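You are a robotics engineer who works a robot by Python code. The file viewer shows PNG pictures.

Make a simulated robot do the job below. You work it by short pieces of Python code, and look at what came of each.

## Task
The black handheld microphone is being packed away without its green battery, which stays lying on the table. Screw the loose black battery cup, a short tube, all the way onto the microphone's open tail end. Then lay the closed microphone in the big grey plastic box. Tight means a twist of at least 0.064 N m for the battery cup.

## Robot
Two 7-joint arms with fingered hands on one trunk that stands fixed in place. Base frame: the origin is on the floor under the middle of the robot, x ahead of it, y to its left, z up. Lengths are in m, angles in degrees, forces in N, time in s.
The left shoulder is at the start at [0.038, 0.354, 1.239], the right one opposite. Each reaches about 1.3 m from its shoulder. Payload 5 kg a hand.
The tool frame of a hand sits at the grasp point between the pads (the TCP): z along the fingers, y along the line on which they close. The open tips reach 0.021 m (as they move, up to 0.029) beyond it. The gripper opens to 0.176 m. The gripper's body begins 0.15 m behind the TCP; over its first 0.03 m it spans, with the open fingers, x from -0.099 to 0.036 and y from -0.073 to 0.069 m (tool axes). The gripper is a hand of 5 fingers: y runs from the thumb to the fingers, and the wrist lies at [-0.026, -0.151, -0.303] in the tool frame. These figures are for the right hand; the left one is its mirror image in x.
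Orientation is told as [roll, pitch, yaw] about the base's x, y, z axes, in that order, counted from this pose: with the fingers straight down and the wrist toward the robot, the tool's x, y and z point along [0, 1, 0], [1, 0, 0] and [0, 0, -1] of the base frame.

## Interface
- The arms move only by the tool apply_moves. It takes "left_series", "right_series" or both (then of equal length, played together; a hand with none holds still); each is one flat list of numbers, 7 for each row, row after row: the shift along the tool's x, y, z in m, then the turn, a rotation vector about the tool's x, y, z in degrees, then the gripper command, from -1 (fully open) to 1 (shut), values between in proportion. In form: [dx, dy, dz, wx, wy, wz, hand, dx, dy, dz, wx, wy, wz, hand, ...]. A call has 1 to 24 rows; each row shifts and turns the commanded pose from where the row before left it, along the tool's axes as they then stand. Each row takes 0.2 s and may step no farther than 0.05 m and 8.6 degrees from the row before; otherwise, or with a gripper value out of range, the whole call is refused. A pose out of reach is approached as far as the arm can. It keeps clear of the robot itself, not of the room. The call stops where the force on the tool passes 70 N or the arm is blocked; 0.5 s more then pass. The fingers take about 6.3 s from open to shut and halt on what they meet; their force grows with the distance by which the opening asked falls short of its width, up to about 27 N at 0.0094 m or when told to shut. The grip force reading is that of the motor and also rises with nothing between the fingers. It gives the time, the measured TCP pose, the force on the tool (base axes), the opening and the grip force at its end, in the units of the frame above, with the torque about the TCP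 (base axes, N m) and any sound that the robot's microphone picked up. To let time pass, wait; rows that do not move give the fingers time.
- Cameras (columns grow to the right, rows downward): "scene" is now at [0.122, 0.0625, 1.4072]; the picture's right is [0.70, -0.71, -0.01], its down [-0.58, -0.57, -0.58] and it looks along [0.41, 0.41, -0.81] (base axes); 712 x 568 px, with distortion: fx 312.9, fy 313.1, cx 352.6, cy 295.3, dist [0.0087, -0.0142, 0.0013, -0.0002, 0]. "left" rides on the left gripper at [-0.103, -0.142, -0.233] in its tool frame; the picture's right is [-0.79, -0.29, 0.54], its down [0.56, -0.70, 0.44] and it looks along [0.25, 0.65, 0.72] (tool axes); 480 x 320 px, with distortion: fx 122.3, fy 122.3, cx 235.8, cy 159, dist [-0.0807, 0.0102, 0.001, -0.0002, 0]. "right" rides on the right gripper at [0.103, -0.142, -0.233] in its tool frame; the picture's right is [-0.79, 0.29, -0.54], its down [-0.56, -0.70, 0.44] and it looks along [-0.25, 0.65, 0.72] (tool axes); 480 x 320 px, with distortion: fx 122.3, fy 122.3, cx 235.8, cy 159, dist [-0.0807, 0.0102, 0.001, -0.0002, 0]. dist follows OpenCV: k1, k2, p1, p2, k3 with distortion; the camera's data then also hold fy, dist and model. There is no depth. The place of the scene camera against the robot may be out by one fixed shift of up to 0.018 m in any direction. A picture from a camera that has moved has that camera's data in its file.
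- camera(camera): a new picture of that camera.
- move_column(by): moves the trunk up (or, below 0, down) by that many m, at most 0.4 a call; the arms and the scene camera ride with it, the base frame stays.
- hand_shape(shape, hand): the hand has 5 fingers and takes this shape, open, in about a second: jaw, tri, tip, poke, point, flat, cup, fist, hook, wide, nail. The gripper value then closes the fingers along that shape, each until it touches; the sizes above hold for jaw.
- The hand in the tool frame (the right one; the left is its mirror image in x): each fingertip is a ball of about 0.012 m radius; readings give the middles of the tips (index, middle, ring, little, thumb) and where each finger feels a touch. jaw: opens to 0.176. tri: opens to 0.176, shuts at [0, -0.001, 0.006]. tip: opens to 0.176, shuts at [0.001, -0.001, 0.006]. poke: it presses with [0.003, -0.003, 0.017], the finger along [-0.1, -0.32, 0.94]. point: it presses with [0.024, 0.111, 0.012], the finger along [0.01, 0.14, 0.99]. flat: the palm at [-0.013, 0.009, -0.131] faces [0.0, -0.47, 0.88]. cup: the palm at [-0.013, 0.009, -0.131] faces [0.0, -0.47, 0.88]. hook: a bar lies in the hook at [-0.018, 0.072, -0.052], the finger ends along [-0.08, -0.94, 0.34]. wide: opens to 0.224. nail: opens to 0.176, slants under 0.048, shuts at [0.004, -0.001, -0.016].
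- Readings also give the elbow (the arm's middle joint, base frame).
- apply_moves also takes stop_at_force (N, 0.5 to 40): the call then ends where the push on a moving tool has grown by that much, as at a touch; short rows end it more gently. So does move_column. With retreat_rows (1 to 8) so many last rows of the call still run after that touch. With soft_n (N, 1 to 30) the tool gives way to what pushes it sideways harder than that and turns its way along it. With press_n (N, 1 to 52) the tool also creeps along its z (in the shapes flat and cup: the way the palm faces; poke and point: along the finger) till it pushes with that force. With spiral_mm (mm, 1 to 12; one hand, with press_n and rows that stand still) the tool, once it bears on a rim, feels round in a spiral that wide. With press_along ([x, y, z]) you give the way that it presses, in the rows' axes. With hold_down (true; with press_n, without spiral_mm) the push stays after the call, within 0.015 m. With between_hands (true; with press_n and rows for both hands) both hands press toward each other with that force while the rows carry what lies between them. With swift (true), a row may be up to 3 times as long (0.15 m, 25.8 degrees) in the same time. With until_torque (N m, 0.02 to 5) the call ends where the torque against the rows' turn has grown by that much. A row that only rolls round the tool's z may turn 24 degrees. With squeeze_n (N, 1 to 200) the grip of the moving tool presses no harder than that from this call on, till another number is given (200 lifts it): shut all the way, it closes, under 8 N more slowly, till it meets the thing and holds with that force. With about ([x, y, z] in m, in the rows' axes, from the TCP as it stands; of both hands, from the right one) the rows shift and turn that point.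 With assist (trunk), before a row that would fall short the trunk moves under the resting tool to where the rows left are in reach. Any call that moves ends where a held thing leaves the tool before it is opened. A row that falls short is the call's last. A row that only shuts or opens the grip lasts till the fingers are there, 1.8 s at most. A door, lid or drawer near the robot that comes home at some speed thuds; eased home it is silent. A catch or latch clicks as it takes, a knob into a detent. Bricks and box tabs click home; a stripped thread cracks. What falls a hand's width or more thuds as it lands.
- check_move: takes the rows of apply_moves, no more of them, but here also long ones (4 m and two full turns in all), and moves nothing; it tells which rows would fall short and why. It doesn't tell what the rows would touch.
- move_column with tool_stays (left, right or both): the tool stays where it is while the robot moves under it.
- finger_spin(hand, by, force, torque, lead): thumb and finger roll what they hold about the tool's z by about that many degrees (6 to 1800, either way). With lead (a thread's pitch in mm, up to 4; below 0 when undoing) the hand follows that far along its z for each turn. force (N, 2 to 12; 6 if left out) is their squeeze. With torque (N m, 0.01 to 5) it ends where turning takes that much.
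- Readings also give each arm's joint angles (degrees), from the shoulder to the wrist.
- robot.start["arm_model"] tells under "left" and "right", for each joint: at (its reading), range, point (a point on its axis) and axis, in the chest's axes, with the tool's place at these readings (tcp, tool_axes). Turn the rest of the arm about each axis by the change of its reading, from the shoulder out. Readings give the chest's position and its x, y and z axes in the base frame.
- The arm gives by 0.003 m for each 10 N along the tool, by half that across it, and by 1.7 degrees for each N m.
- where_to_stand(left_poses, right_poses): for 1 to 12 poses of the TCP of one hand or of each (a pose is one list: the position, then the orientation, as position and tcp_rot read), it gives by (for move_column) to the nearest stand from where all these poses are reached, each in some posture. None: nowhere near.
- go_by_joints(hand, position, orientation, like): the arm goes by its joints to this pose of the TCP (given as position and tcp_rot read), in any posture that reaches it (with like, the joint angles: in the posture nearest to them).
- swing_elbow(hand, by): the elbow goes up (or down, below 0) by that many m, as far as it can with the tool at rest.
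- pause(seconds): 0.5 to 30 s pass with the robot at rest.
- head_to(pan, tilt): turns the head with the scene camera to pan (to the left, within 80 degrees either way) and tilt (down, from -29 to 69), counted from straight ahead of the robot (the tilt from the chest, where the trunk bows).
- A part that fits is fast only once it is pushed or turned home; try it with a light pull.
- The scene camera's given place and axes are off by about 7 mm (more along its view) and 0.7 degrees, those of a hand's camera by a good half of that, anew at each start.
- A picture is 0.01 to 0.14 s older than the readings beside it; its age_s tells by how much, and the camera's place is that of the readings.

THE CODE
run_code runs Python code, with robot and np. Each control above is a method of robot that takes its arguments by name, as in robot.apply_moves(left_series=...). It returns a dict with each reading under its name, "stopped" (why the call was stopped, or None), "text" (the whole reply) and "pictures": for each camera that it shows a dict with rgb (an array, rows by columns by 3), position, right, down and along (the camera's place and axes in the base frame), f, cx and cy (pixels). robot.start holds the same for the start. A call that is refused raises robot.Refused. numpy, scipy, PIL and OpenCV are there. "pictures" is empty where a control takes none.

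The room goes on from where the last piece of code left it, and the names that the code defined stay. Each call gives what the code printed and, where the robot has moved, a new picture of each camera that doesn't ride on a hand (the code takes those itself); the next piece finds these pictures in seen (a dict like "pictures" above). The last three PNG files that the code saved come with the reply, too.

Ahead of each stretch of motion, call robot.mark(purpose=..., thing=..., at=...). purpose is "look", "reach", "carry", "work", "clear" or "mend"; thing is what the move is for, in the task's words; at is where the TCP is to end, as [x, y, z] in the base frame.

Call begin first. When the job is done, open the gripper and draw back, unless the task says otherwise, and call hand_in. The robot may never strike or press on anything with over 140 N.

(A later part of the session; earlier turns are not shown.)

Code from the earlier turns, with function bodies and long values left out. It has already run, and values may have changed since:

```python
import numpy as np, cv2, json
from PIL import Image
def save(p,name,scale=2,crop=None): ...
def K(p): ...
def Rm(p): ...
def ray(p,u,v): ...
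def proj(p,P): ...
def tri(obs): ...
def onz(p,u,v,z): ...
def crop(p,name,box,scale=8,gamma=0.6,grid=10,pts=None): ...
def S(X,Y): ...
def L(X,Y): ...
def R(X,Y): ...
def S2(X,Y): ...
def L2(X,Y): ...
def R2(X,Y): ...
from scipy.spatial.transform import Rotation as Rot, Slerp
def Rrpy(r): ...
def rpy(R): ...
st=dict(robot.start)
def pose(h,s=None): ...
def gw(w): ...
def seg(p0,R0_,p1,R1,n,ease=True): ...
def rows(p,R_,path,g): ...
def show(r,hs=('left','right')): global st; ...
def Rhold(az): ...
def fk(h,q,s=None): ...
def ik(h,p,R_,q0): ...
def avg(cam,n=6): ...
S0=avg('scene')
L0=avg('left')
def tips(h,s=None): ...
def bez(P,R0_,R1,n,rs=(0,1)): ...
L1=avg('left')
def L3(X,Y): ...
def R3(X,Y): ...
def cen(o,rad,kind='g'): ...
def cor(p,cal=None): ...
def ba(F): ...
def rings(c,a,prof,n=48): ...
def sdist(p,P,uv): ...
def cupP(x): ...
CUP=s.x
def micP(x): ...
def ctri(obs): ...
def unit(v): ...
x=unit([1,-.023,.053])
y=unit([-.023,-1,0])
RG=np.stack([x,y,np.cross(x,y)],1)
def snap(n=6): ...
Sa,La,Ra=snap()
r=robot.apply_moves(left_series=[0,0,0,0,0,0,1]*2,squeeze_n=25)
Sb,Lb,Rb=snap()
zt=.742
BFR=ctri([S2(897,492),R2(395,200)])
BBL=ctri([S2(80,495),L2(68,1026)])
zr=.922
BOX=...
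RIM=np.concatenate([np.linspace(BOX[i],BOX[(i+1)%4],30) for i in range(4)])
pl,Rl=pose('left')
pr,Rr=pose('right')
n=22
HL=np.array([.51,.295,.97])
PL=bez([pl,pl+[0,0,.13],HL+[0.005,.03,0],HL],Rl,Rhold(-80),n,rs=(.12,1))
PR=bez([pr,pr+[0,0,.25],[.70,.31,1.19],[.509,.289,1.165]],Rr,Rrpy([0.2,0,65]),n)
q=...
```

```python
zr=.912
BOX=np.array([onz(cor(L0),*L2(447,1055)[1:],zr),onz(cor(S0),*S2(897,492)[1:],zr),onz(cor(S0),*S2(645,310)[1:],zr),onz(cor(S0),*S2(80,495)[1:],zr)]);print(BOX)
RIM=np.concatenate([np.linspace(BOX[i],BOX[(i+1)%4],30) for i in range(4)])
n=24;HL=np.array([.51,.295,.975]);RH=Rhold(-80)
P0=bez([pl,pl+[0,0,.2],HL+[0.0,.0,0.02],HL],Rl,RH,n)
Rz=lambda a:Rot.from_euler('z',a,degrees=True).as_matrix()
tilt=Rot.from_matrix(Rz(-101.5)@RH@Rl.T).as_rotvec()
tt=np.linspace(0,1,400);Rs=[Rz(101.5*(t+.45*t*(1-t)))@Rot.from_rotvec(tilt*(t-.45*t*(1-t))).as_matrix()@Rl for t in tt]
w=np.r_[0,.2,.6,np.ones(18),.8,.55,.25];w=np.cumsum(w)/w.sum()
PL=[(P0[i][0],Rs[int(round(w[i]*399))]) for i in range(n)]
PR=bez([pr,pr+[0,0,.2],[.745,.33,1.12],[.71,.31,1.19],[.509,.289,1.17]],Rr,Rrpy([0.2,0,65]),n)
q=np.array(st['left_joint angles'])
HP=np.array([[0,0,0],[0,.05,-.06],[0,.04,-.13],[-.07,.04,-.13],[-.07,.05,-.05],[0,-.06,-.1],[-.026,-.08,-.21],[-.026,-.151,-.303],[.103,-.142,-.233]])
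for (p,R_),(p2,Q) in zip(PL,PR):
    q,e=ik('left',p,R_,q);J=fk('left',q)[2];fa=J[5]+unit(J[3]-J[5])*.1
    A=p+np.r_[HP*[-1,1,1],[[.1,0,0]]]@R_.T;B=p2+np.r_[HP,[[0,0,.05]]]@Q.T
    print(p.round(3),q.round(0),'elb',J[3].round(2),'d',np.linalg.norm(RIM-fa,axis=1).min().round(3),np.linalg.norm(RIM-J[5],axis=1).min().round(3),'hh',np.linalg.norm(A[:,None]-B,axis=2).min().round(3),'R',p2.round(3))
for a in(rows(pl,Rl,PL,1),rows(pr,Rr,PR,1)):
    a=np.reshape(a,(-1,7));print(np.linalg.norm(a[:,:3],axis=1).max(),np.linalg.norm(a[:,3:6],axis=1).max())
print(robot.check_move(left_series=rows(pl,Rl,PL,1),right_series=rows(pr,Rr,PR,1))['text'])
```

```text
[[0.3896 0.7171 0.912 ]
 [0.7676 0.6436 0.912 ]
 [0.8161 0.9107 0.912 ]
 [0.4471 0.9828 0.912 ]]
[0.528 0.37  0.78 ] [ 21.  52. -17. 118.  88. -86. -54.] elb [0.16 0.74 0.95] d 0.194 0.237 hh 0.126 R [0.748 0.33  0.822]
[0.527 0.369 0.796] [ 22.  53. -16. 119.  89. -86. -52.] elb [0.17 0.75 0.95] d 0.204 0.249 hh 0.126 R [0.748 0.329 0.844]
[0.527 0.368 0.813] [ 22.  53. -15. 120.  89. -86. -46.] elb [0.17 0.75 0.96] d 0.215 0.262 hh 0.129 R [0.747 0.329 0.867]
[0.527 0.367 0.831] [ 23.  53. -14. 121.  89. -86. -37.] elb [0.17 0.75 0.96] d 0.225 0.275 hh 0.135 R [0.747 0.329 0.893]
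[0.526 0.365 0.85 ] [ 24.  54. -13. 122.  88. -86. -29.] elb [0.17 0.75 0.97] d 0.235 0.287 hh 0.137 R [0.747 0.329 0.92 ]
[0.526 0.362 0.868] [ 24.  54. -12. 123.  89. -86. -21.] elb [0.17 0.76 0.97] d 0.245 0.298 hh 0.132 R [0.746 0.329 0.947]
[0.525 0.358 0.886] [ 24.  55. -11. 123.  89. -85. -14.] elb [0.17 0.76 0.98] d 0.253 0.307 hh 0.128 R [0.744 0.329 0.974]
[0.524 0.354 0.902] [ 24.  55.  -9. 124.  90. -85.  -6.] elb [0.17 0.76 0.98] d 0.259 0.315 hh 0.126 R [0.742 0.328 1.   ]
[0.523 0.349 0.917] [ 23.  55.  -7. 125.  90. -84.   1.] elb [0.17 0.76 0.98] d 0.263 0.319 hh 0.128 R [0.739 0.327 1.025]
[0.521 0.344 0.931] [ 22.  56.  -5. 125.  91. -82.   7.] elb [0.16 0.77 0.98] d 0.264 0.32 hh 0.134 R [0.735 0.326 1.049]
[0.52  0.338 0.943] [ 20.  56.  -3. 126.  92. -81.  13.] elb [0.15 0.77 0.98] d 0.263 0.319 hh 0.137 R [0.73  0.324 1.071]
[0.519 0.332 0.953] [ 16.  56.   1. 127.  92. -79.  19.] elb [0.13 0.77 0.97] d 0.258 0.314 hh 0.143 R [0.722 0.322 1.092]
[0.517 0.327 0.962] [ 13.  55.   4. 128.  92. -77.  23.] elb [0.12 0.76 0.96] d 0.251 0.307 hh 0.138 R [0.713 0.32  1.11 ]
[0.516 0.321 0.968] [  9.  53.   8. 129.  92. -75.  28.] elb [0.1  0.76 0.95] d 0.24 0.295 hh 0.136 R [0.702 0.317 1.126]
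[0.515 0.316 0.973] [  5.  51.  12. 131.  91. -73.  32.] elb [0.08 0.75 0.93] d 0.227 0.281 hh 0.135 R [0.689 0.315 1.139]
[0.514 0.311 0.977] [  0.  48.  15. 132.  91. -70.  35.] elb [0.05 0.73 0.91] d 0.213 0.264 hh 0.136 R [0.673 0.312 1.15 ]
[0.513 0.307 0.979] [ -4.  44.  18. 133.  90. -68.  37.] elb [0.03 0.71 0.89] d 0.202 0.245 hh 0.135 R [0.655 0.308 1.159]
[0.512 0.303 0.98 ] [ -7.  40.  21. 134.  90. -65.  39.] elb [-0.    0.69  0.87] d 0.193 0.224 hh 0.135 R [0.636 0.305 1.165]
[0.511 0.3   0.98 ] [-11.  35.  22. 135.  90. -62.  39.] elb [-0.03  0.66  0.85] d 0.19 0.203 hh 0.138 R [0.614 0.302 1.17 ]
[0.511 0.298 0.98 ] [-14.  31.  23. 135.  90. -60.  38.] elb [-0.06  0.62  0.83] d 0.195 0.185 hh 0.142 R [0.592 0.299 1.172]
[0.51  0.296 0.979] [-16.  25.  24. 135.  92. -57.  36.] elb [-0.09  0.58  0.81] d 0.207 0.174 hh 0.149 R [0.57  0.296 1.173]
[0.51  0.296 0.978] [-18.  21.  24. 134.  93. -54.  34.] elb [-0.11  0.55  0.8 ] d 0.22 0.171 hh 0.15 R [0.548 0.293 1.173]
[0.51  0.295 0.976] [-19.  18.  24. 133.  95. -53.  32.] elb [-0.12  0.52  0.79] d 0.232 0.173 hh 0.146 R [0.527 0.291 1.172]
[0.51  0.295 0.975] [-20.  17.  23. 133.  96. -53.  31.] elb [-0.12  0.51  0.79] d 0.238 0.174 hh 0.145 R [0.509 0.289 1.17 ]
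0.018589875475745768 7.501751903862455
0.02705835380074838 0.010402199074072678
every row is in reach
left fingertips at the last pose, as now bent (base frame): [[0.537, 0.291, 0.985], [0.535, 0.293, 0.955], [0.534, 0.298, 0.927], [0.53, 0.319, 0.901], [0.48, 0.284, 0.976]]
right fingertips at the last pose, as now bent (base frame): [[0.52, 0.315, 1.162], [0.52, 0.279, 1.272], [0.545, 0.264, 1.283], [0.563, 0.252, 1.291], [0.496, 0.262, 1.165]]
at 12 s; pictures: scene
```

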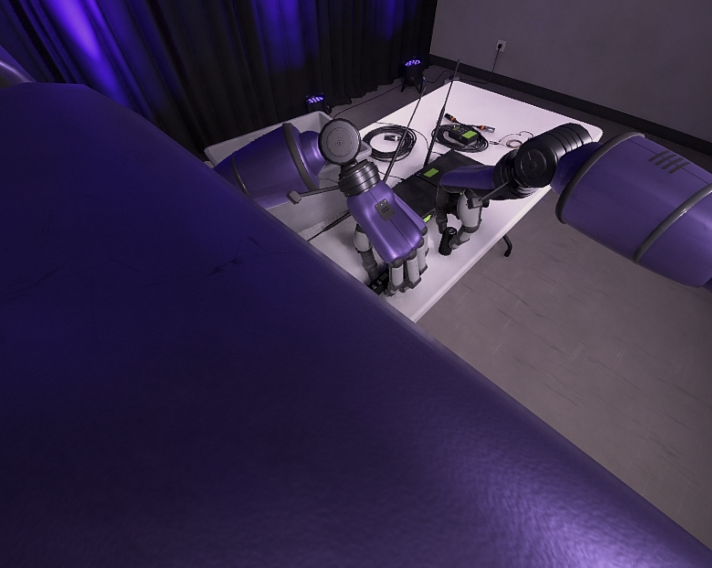

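```python
robot.mark(purpose='carry',thing='black handheld microphone and black battery cup',at=[.509,.289,1.17])
r=robot.apply_moves(left_series=rows(pl,Rl,PL,1),right_series=rows(pr,Rr,PR,1));show(r);st4=dict(st)
Sc,Lc,Rc=snap(8)
def around(p,P,w,h=None):
    u,v=proj(p,P)[0];h=h or w;return (max(0,int(u-w)),max(0,int(v-h)),int(u+w),int(v+h))
C=[.51,.29,1.06]
for p,nm,w,sc in((Sc,'s.png',65,8),(Lc,'l.png',55,10),(Rc,'r.png',45,11)):
    b=around(cor(p),C,w);print(nm,b);crop(cor(p),nm,b,sc,gamma=.5)
```

```text
t 17.6 stopped None
  left_position [0.5099, 0.2936, 0.9748]
  left_tcp_rot [-89.9, -0.2, 10.2]
  left_wrist_force [-0.2, -0.5, -2.4]
  left_torque [0.02, -0.03, -0.01]
  left_width 0.0274
  left_finger_force 25.0
  left_shape jaw
  left_fingertips [[-0.0102, 0.0255, 0.0076], [0.0193, 0.0253, 0.0067], [0.0489, 0.0239, 0.0007], [0.0741, 0.0223, -0.0209], [0.0001, -0.0324, 0.0051]]
  left_touch [[-0.01, 0.0162, 0.0068], [0.0186, 0.0152, 0.0054], [0.048, 0.0143, 0.0013], None, [-0.0001, -0.0209, 0.0052]]
  left_joint angles [-21.6, 16.6, 24.3, 134.8, 97.5, -51.6, 29.5]
  left_elbow [-0.1391, 0.5118, 0.7976]
  right_position [0.508, 0.2874, 1.1677]
  right_tcp_rot [0.0, -0.1, 65.1]
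  right_wrist_force [1.0, -0.1, -0.9]
  right_torque [0.05, 0.09, 0.01]
  right_width 0.0365
  right_finger_force 12.2
  right_shape tip
  right_fingertips [[0.0004, 0.0294, 0.0074], [-0.016, -0.0041, -0.1029], [-0.0432, -0.007, -0.115], [-0.0641, -0.0104, -0.1231], [-0.0002, -0.0286, 0.0031]]
  right_touch [[0.0013, 0.0197, 0.0054], None, None, None, [-0.0008, -0.0187, 0.0046]]
  right_joint angles [118.0, 0.3, -84.0, 98.5, 90.7, -62.3, 40.2]
  right_elbow [0.4901, -0.3209, 1.4446]
  left joints allow a turn about the tool's z of [200.0, -180.0]
  right joints allow a turn about the tool's z of [60.0, -100.0]
  trunk travel left (down, up) [-0.398, 0.403]
  chest position [0.0345, 0.0003, 1.2398]
  chest axes [[0.9963, 0.0, -0.0856], [0.0, 1.0, -0.0001], [0.0856, 0.0001, 0.9963]]
  head pan, tilt [44.6, 53.9]
s.png (358, 138, 488, 268)
l.png (212, 112, 322, 222)
r.png (170, 149, 260, 239)
at 18 s; pictures: scene, s.png, l.png, r.png
```

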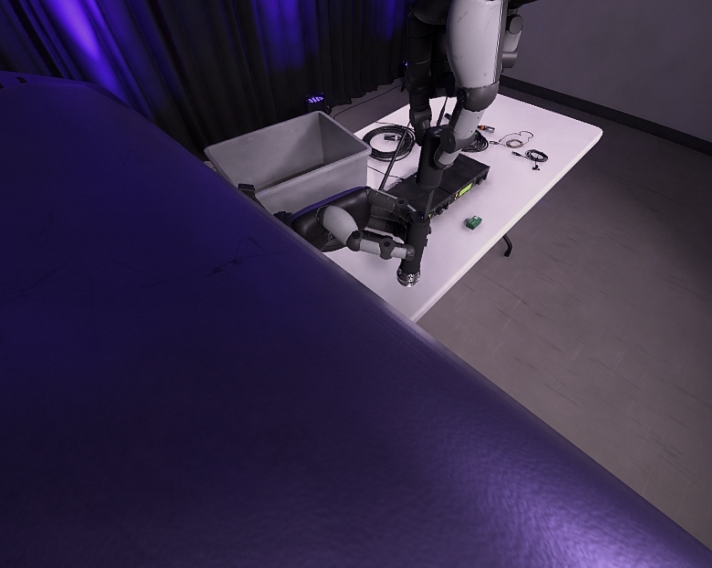

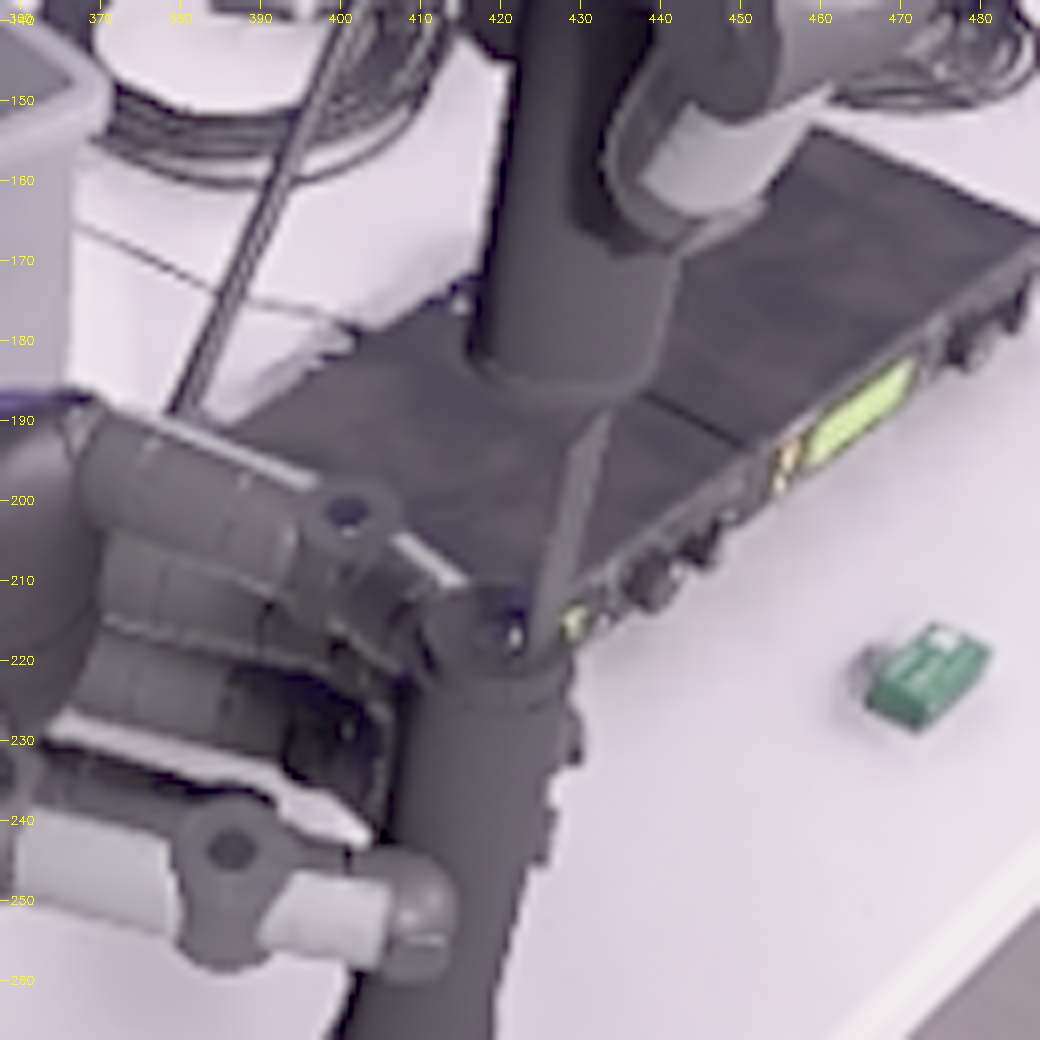

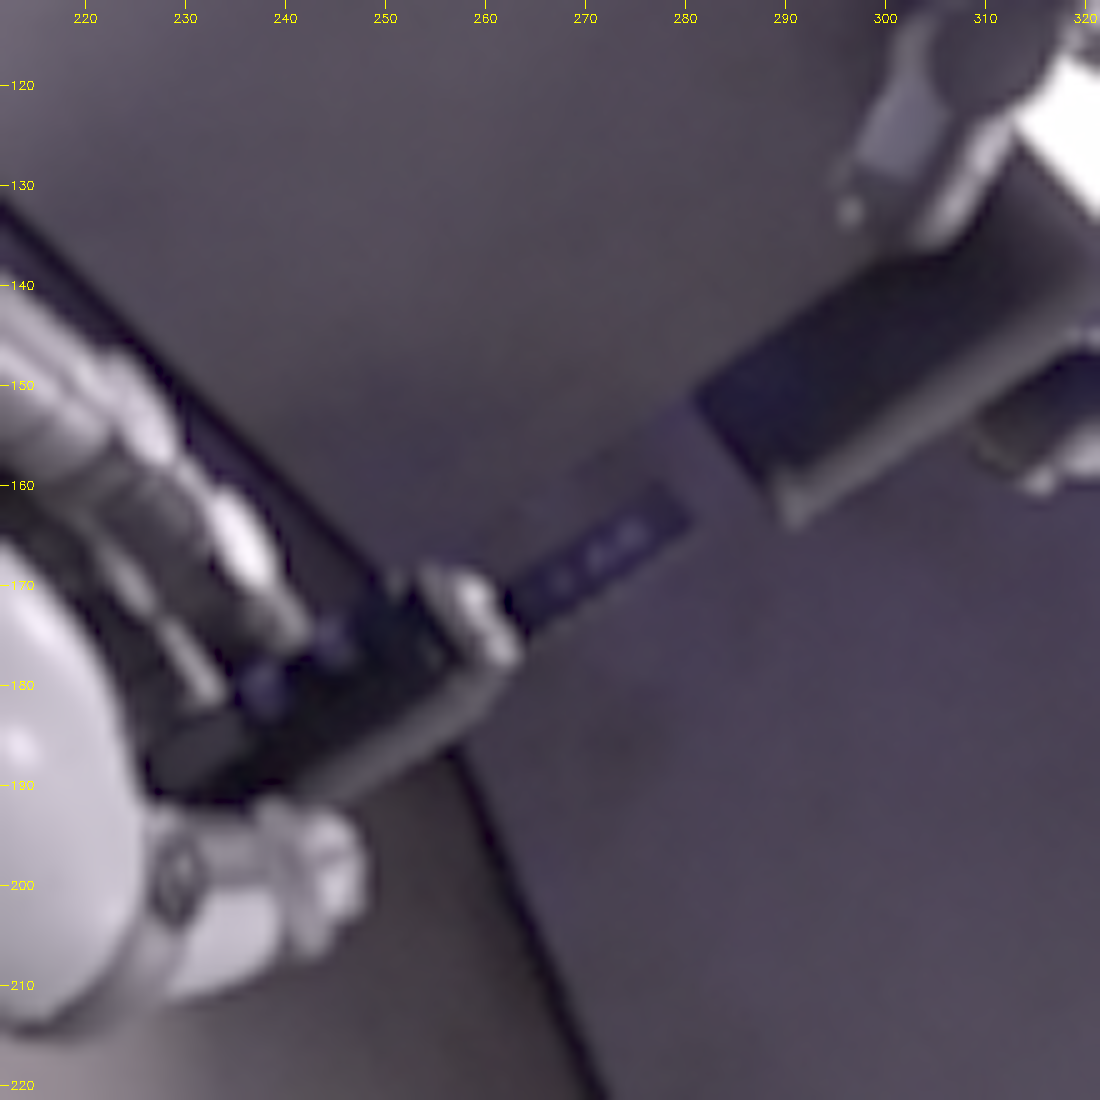

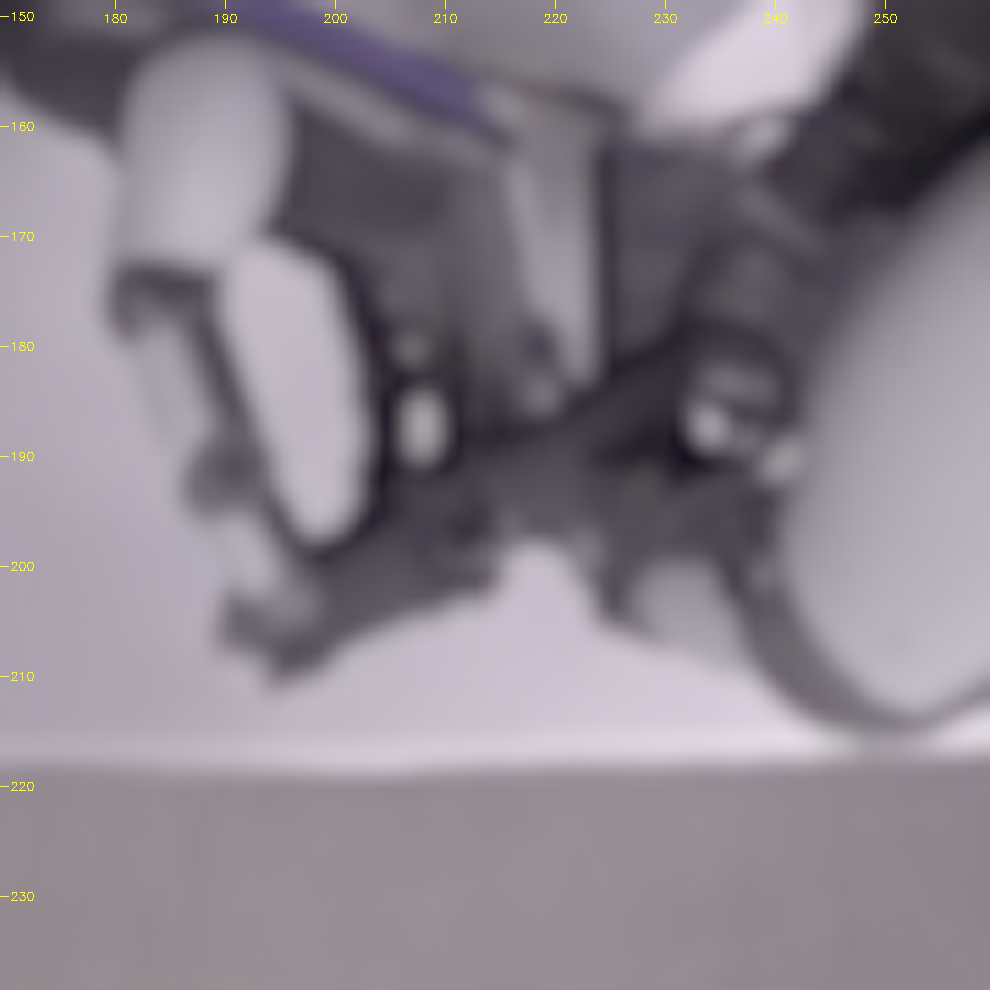

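```python
def strip(p,c,z0,z1,w=.04,res=.00025,lo=0,hi=90,g=.7,marks=()):
    # resample the picture on a vertical plane through c that faces the camera
    p=cor(p);d=np.array(c)-p['position'][:2];d=d/np.linalg.norm(d);e=np.array([d[1],-d[0]])
    s=np.arange(-w,w,res);z=np.arange(z1,z0,-res);Sg,Z=np.meshgrid(s,z)
    P=np.stack([c[0]+e[0]*Sg,c[1]+e[1]*Sg,Z],-1).reshape(-1,3);uv=proj(p,P).reshape(*Z.shape,2).astype(np.float32)
    raw=cv2.remap(p['rgb'].astype(np.float32),uv[...,0],uv[...,1],cv2.INTER_CUBIC)
    im=(np.clip((raw-lo)/(hi-lo),0,1)**g*255).astype(np.uint8).copy()
    for k in range(int(np.ceil(z0*100)),int(z1*100)+1):
        Y=int((z1-k/100)/res);cv2.line(im,(0,Y),(8,Y),(255,160,0),1);cv2.putText(im,'%.2f'%(k/100),(10,Y+4),0,.35,(255,160,0),1)
        for m in marks: cv2.circle(im,(int(round((m+w)/res)),Y),1,(255,0,0),-1)
    return im,raw,e,s,z
pl,Rl=pose('left');pr,Rr=pose('right')
cm=pl+Rl@[-.05,-.0015,.0055];cc=pr+Rr@[0.0003,.0005,.062];print('mic neck',cm,'cup mouth',cc)
A=strip(Sc,cm[:2],.85,1.20,res=.0003,marks=(-.0185,0,.0185));B=strip(Lc,cm[:2],.85,1.20,res=.0003,hi=50,marks=(-.0185,0,.0185));Cc=strip(Rc,cm[:2],.85,1.20,res=.0003,hi=120,marks=(-.0185,0,.0185))
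print(A[2],B[2],Cc[2])
Image.fromarray(np.hstack([A[0],B[0],Cc[0]])).save('s.png')
```

```text
mic neck [0.50924139 0.28780452 1.02478478] cup mouth [0.50798396 0.28807798 1.10570097]
[ 0.49239397 -0.87037244] [-0.75820072 -0.65202122] [ 0.49003259 -0.87170411]
at 18 s; pictures: s.png
```

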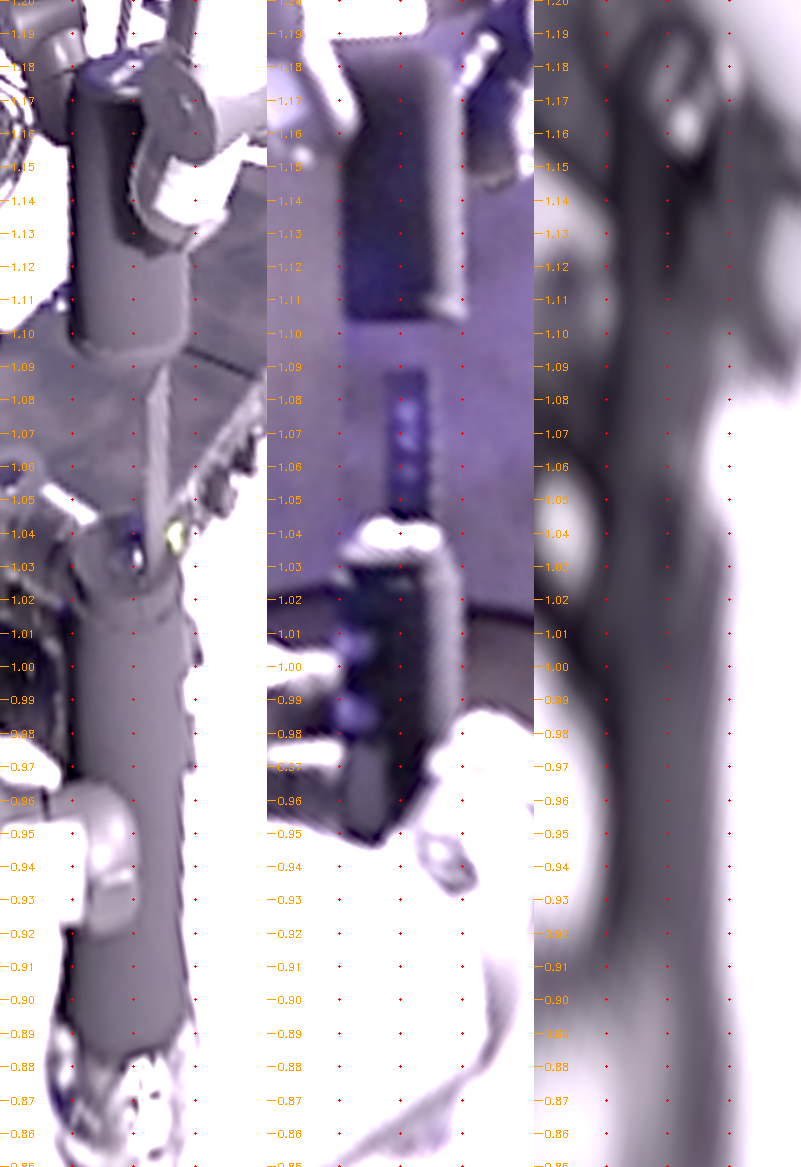

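```python
M=np.array([A[2],B[2]]);dxy=np.linalg.solve(M,[-.0005,-.0008]);print(dxy)
tgt=pr+np.r_[dxy,-.061]
robot.mark(purpose='carry',thing='black battery cup',at=tgt.round(4).tolist())
PR=bez([pr,pr+np.r_[dxy,-.03],tgt],Rr,Rr,6)
r=robot.apply_moves(right_series=rows(pr,Rr,PR,1),stop_at_force=3);show(r);st5=dict(st)
Sd,Ld,Rd=snap(8)
def two(Sx,Lx,z0=.98,z1=1.14,name='s.png'):
    A=strip(Sx,cm[:2],z0,z1,res=.00015,marks=(-.0185,0,.0185));B=strip(Lx,cm[:2],z0,z1,res=.00015,hi=70,marks=(-.0185,0,.0185))
    Image.fromarray(np.hstack([A[0],B[0]])).save(name)
two(Sd,Ld)
```

```text
[0.00037747 0.00078801]
t 20.4 stopped None
  left_position [0.51, 0.2938, 0.9748]
  left_tcp_rot [-89.8, -0.2, 10.2]
  left_wrist_force [-0.2, 0.9, -1.9]
  left_torque [-0.03, 0.01, -0.03]
  left_width 0.0274
  left_finger_force 24.8
  left_shape jaw
  left_fingertips [[-0.0102, 0.0255, 0.0076], [0.0193, 0.0253, 0.0067], [0.0489, 0.0239, 0.0007], [0.0741, 0.0223, -0.0209], [0.0001, -0.0324, 0.0051]]
  left_touch [[-0.0103, 0.0168, 0.0067], [0.0187, 0.0156, 0.0065], [0.0481, 0.0141, 0.0009], None, [0.0004, -0.0215, 0.0046]]
  left_joint angles [-21.6, 16.7, 24.3, 134.8, 97.4, -51.6, 29.6]
  left_elbow [-0.1362, 0.5101, 0.796]
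  right_position [0.5066, 0.2884, 1.1085]
  right_tcp_rot [0.0, 0.0, 65.2]
  right_wrist_force [1.4, 0.2, -1.0]
  right_torque [-0.05, 0.06, 0.01]
  right_width 0.0365
  right_finger_force 11.7
  right_shape tip
  right_fingertips [[0.0004, 0.0294, 0.0074], [-0.016, -0.0041, -0.1029], [-0.0432, -0.007, -0.115], [-0.0641, -0.0104, -0.1231], [-0.0002, -0.0286, 0.0031]]
  right_touch [[0.0012, 0.0202, 0.0063], None, None, None, [-0.0012, -0.0176, 0.0047]]
  right_joint angles [115.5, 0.2, -87.9, 101.4, 86.1, -58.9, 43.4]
  right_elbow [0.5015, -0.318, 1.422]
  right joints allow a turn about the tool's z of [70.0, -100.0]
  trunk travel left (down, up) [-0.398, 0.403]
  chest position [0.0346, 0.0005, 1.2399]
  chest axes [[0.9963, -0.0001, -0.0856], [0.0, 1.0, -0.0003], [0.0856, 0.0003, 0.9963]]
  head pan, tilt [44.6, 53.9]
at 20 s; pictures: scene, s.png
```

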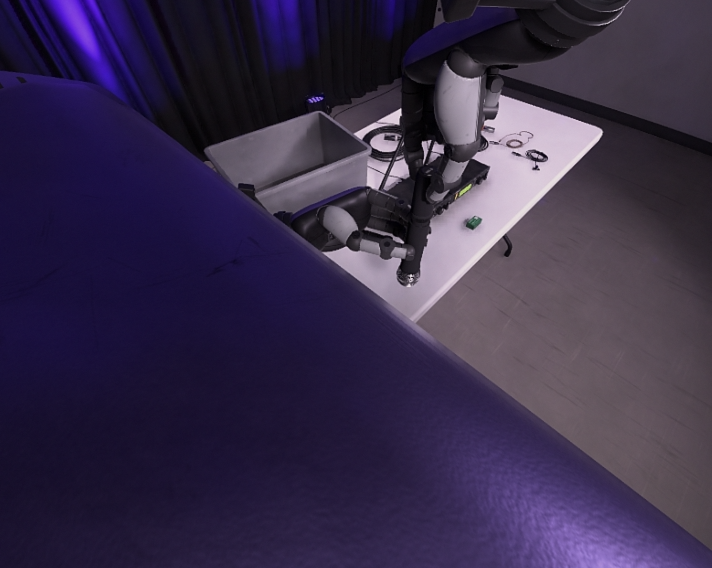

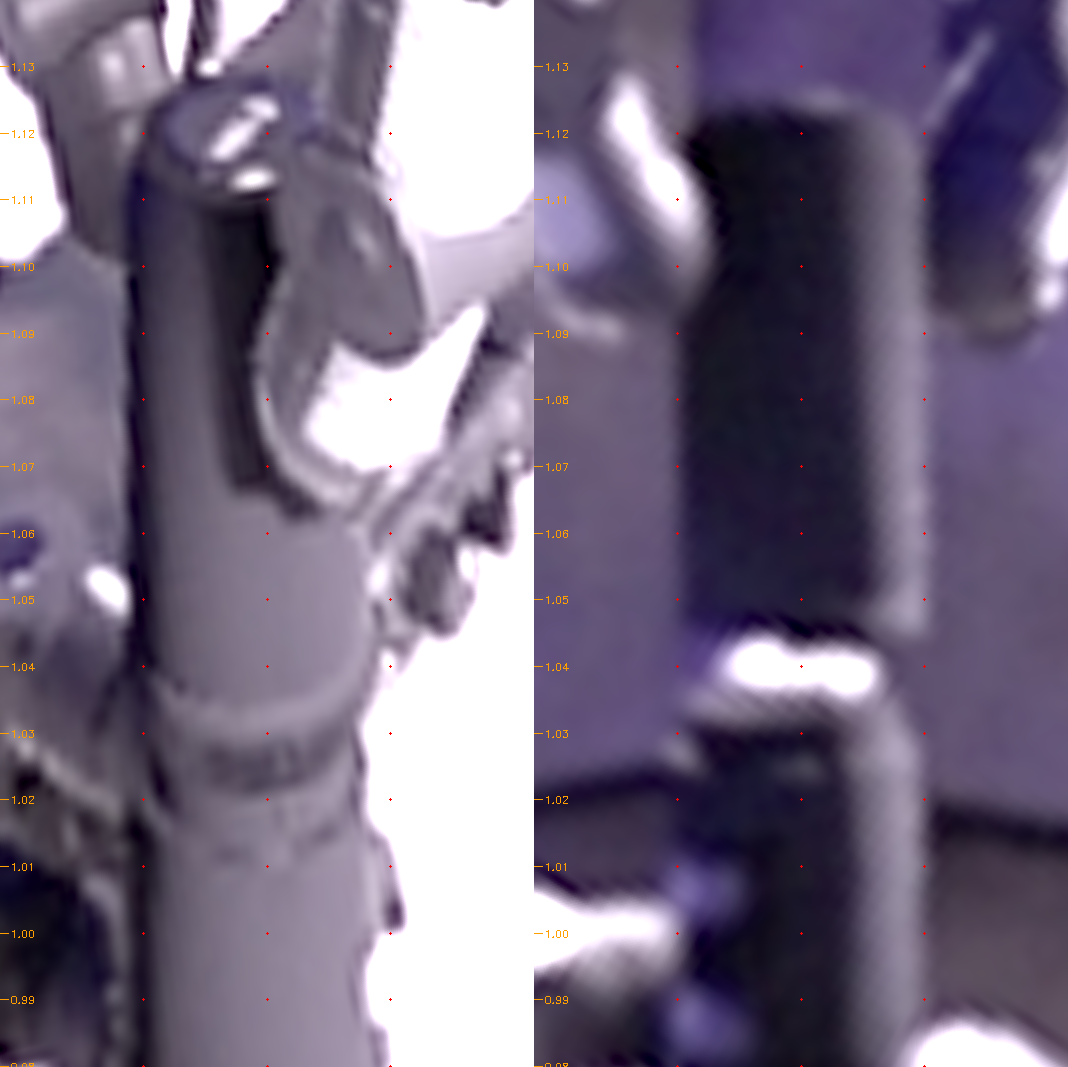

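```python
pr,Rr=pose('right')
dxy=np.linalg.solve(M,[.0003,-.0008]);print(dxy)
PR=[(pr+np.r_[dxy,-dz],Rr) for dz in (.003,.006,.008,.010,.0115,.013,.0145,.016,.0175,.019)]
robot.mark(purpose='work',thing='black battery cup',at=(pr+np.r_[dxy,-.013]).round(4).tolist())
r=robot.apply_moves(right_series=rows(pr,Rr,PR,1),stop_at_force=3);show(r);st6=dict(st)
Se,Le,Re=snap(8);two(Se,Le)
```

```text
[0.00090921 0.00016968]
t 22.9 stopped stopped in row 10 (right hand): the force on the tool changed by as much as was asked; the commanded pose now lies on the row's line, as far along as the tool got
  left_position [0.5099, 0.2938, 0.9745]
  left_tcp_rot [-89.8, -0.1, 10.2]
  left_wrist_force [0.4, 0.4, -4.4]
  left_torque [-0.02, 0.04, 0.0]
  left_width 0.0278
  left_finger_force 25.2
  left_shape jaw
  left_fingertips [[-0.0102, 0.0255, 0.0076], [0.0193, 0.0253, 0.0067], [0.0489, 0.0239, 0.0007], [0.0741, 0.0223, -0.0209], [0.0001, -0.0324, 0.0051]]
  left_touch [[-0.0091, 0.0157, 0.0076], [0.0194, 0.0147, 0.0061], [0.048, 0.0141, 0.0004], None, [0.0002, -0.0211, 0.0053]]
  left_joint angles [-21.6, 16.7, 24.3, 134.7, 97.4, -51.6, 29.6]
  left_elbow [-0.1362, 0.5101, 0.796]
  right_position [0.5091, 0.2892, 1.0936]
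  right_tcp_rot [0.0, 0.0, 65.2]
  right_wrist_force [-0.6, -0.2, 1.5]
  right_torque [-0.02, 0.02, -0.04]
  right_width 0.0365
  right_finger_force 12.1
  right_shape tip
  right_fingertips [[0.0004, 0.0294, 0.0074], [-0.016, -0.0041, -0.1029], [-0.0432, -0.007, -0.115], [-0.0641, -0.0104, -0.1231], [-0.0002, -0.0286, 0.0031]]
  right_touch [[0.0007, 0.0199, 0.0065], None, None, None, [-0.001, -0.0186, 0.0055]]
  right_joint angles [114.3, 0.1, -88.8, 101.6, 84.5, -58.4, 43.8]
  right_elbow [0.5066, -0.3163, 1.4134]
  right joints allow a turn about the tool's z of [70.0, -100.0]
  trunk travel left (down, up) [-0.398, 0.403]
  chest position [0.0343, 0.0004, 1.2399]
  chest axes [[0.9964, 0.0, -0.0854], [0.0, 1.0, -0.0002], [0.0854, 0.0002, 0.9964]]
  head pan, tilt [44.6, 53.9]
  stopped in row 10 (right hand) the force on the tool changed by as much as was asked; the commanded pose now lies on the row's line, as far along as the tool got
at 23 s; pictures: scene, s.png
```

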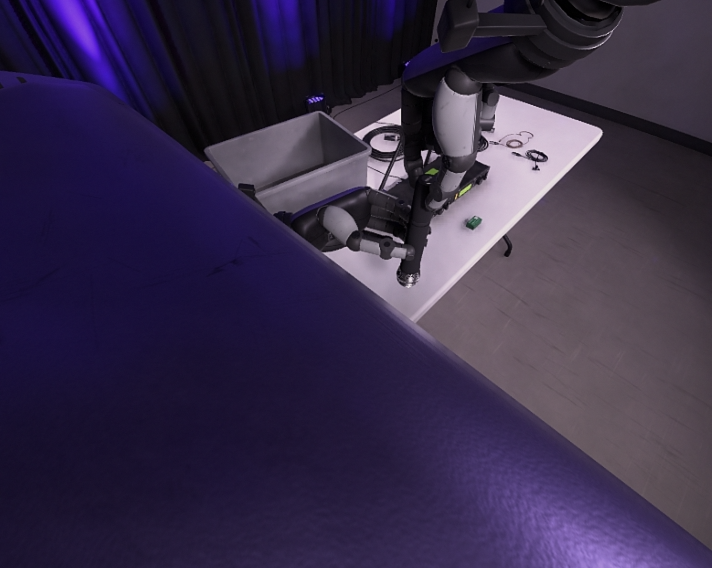

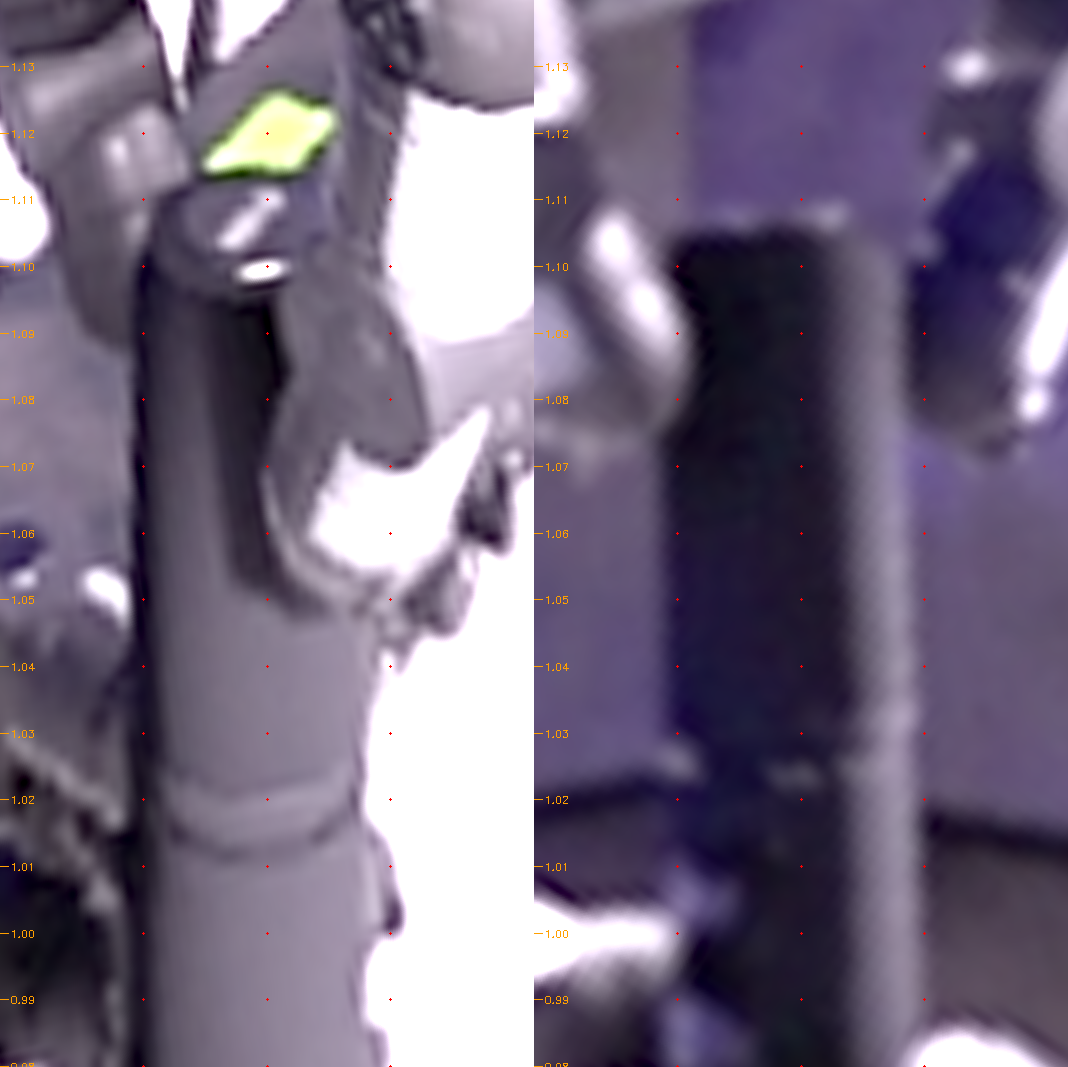

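```python
pr,Rr=pose('right')
robot.mark(purpose='work',thing='black battery cup',at=(pr+[0,0,-.005]).round(4).tolist())
r=robot.finger_spin(hand='right',by=360,force=6,torque=0.1,lead=2);show(r);print(r['text'][-500:]);st7=dict(st)
Sf,Lf,Rf=snap(8);two(Sf,Lf)
```

```text
t 41.5 stopped the twist at the wrist rose to the torque asked for
  left_position [0.5102, 0.294, 0.9743]
  left_tcp_rot [-89.8, 0.0, 10.5]
  left_wrist_force [0.9, 1.2, -3.9]
  left_torque [0.04, 0.01, -0.01]
  left_width 0.0288
  left_finger_force 25.2
  left_shape jaw
  left_fingertips [[-0.0105, 0.0247, 0.0068], [0.0199, 0.0259, 0.0071], [0.0484, 0.0248, -0.0004], [0.0741, 0.0223, -0.0209], [-0.0016, -0.031, 0.005]]
  left_touch [[-0.0099, 0.0166, 0.0069], [0.0182, 0.0155, 0.0071], [0.0475, 0.0144, 0.0023], None, [-0.0003, -0.0211, 0.005]]
  left_joint angles [-21.7, 16.7, 24.3, 134.9, 97.1, -51.5, 29.9]
  left_elbow [-0.1387, 0.5126, 0.8004]
  right_position [0.5111, 0.2907, 1.0904]
  right_tcp_rot [0.1, -0.1, 65.0]
  right_wrist_force [0.5, 1.0, -0.2]
  right_torque [-0.01, 0.01, 0.02]
  right_width 0.0468
  right_finger_force 0.1
  right_shape tip
  right_fingertips [[0.0048, 0.0331, 0.0061], [-0.0149, -0.005, -0.0905], [-0.0433, -0.0099, -0.1042], [-0.0638, -0.0119, -0.1138], [-0.0061, -0.033, 0.0042]]
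  right_joint angles [114.2, 0.0, -88.9, 101.6, 84.2, -58.3, 44.2]
  right_elbow [0.5089, -0.319, 1.4134]
  trunk travel left (down, up) [-0.398, 0.403]
  chest position [0.0343, 0.0003, 1.2399]
  chest axes [[0.9964, 0.0, -0.0853], [0.0, 1.0, -0.0001], [0.0853, 0.0001, 0.9964]]
  head pan, tilt [44.6, 53.9]
  fingers rolled 346.0
  strokes 9
-0.005, -0.0905], [-0.0433, -0.0099, -0.1042], [-0.0638, -0.0119, -0.1138], [-0.0061, -0.033, 0.0042]]
right_joint angles: [114.2, 0.0, -88.9, 101.6, 84.2, -58.3, 44.2]
right_elbow: [0.5089, -0.319, 1.4134]
trunk travel left (down, up): [-0.398, 0.403]
chest position: [0.0343, 0.0003, 1.2399]
chest axes: [[0.9964, 0.0, -0.0853], [0.0, 1.0, -0.0001], [0.0853, 0.0001, 0.9964]]
head pan, tilt: [44.6, 53.9]
fingers rolled: 346.0
strokes: 9
stopped: the twist at the wrist rose to the torque asked for
at 41 s; pictures: scene, s.png
```

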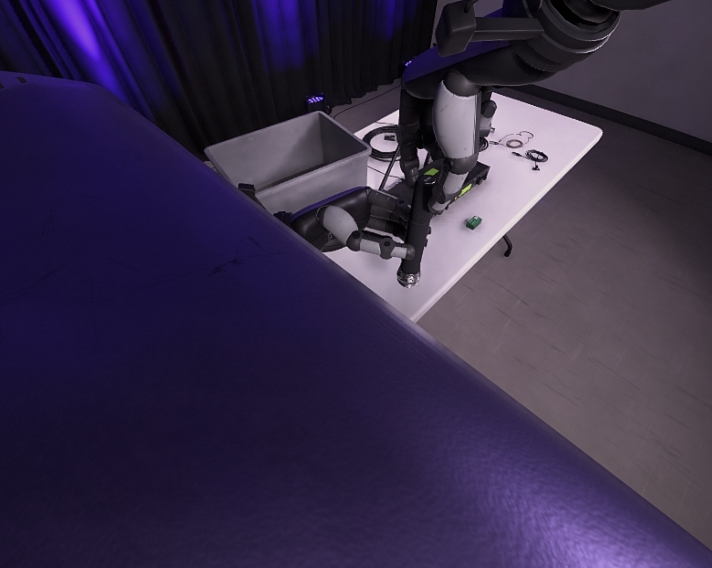

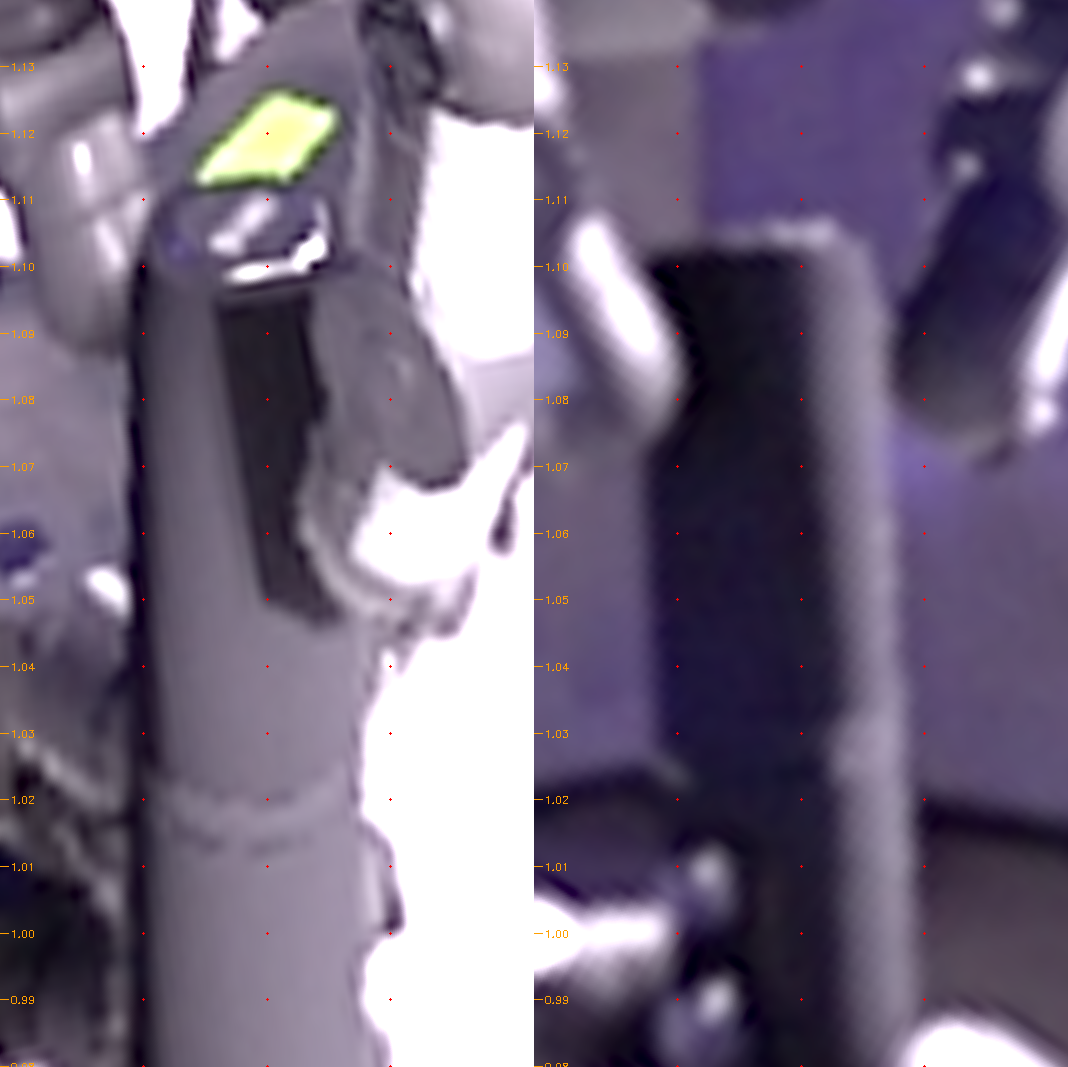

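```python
Sf,Lf,Rf=snap(16)
def tile(ps,box,sc,lo,hi,g=.7,interp=cv2.INTER_CUBIC):
    x0,y0,x1,y1=box
    return np.hstack([(np.clip((cv2.resize(p['rgb'][y0:y1,x0:x1].astype(np.float32),None,fx=sc,fy=sc,interpolation=interp)-lo)/(hi-lo),0,1)**g*255).astype(np.uint8) for p in ps])
Image.fromarray(np.vstack([tile([Sc,Sd,Se,Sf],(402,200,438,250),10,15,60,1),tile([Sc,Sd,Se,Sf],(402,200,438,250),10,15,60,1,cv2.INTER_NEAREST)])).save('s.png')
Image.fromarray(np.vstack([tile([Lc,Ld],(220,140,300,200),9,0,80),tile([Le,Lf],(220,140,300,200),9,0,80)])).save('l.png')
Image.fromarray(tile([Sc,Se,Sf],(385,160,450,295),7,0,200,.6)).save('r.png')
```

```text
at 41 s; pictures: s.png, l.png, r.png
```

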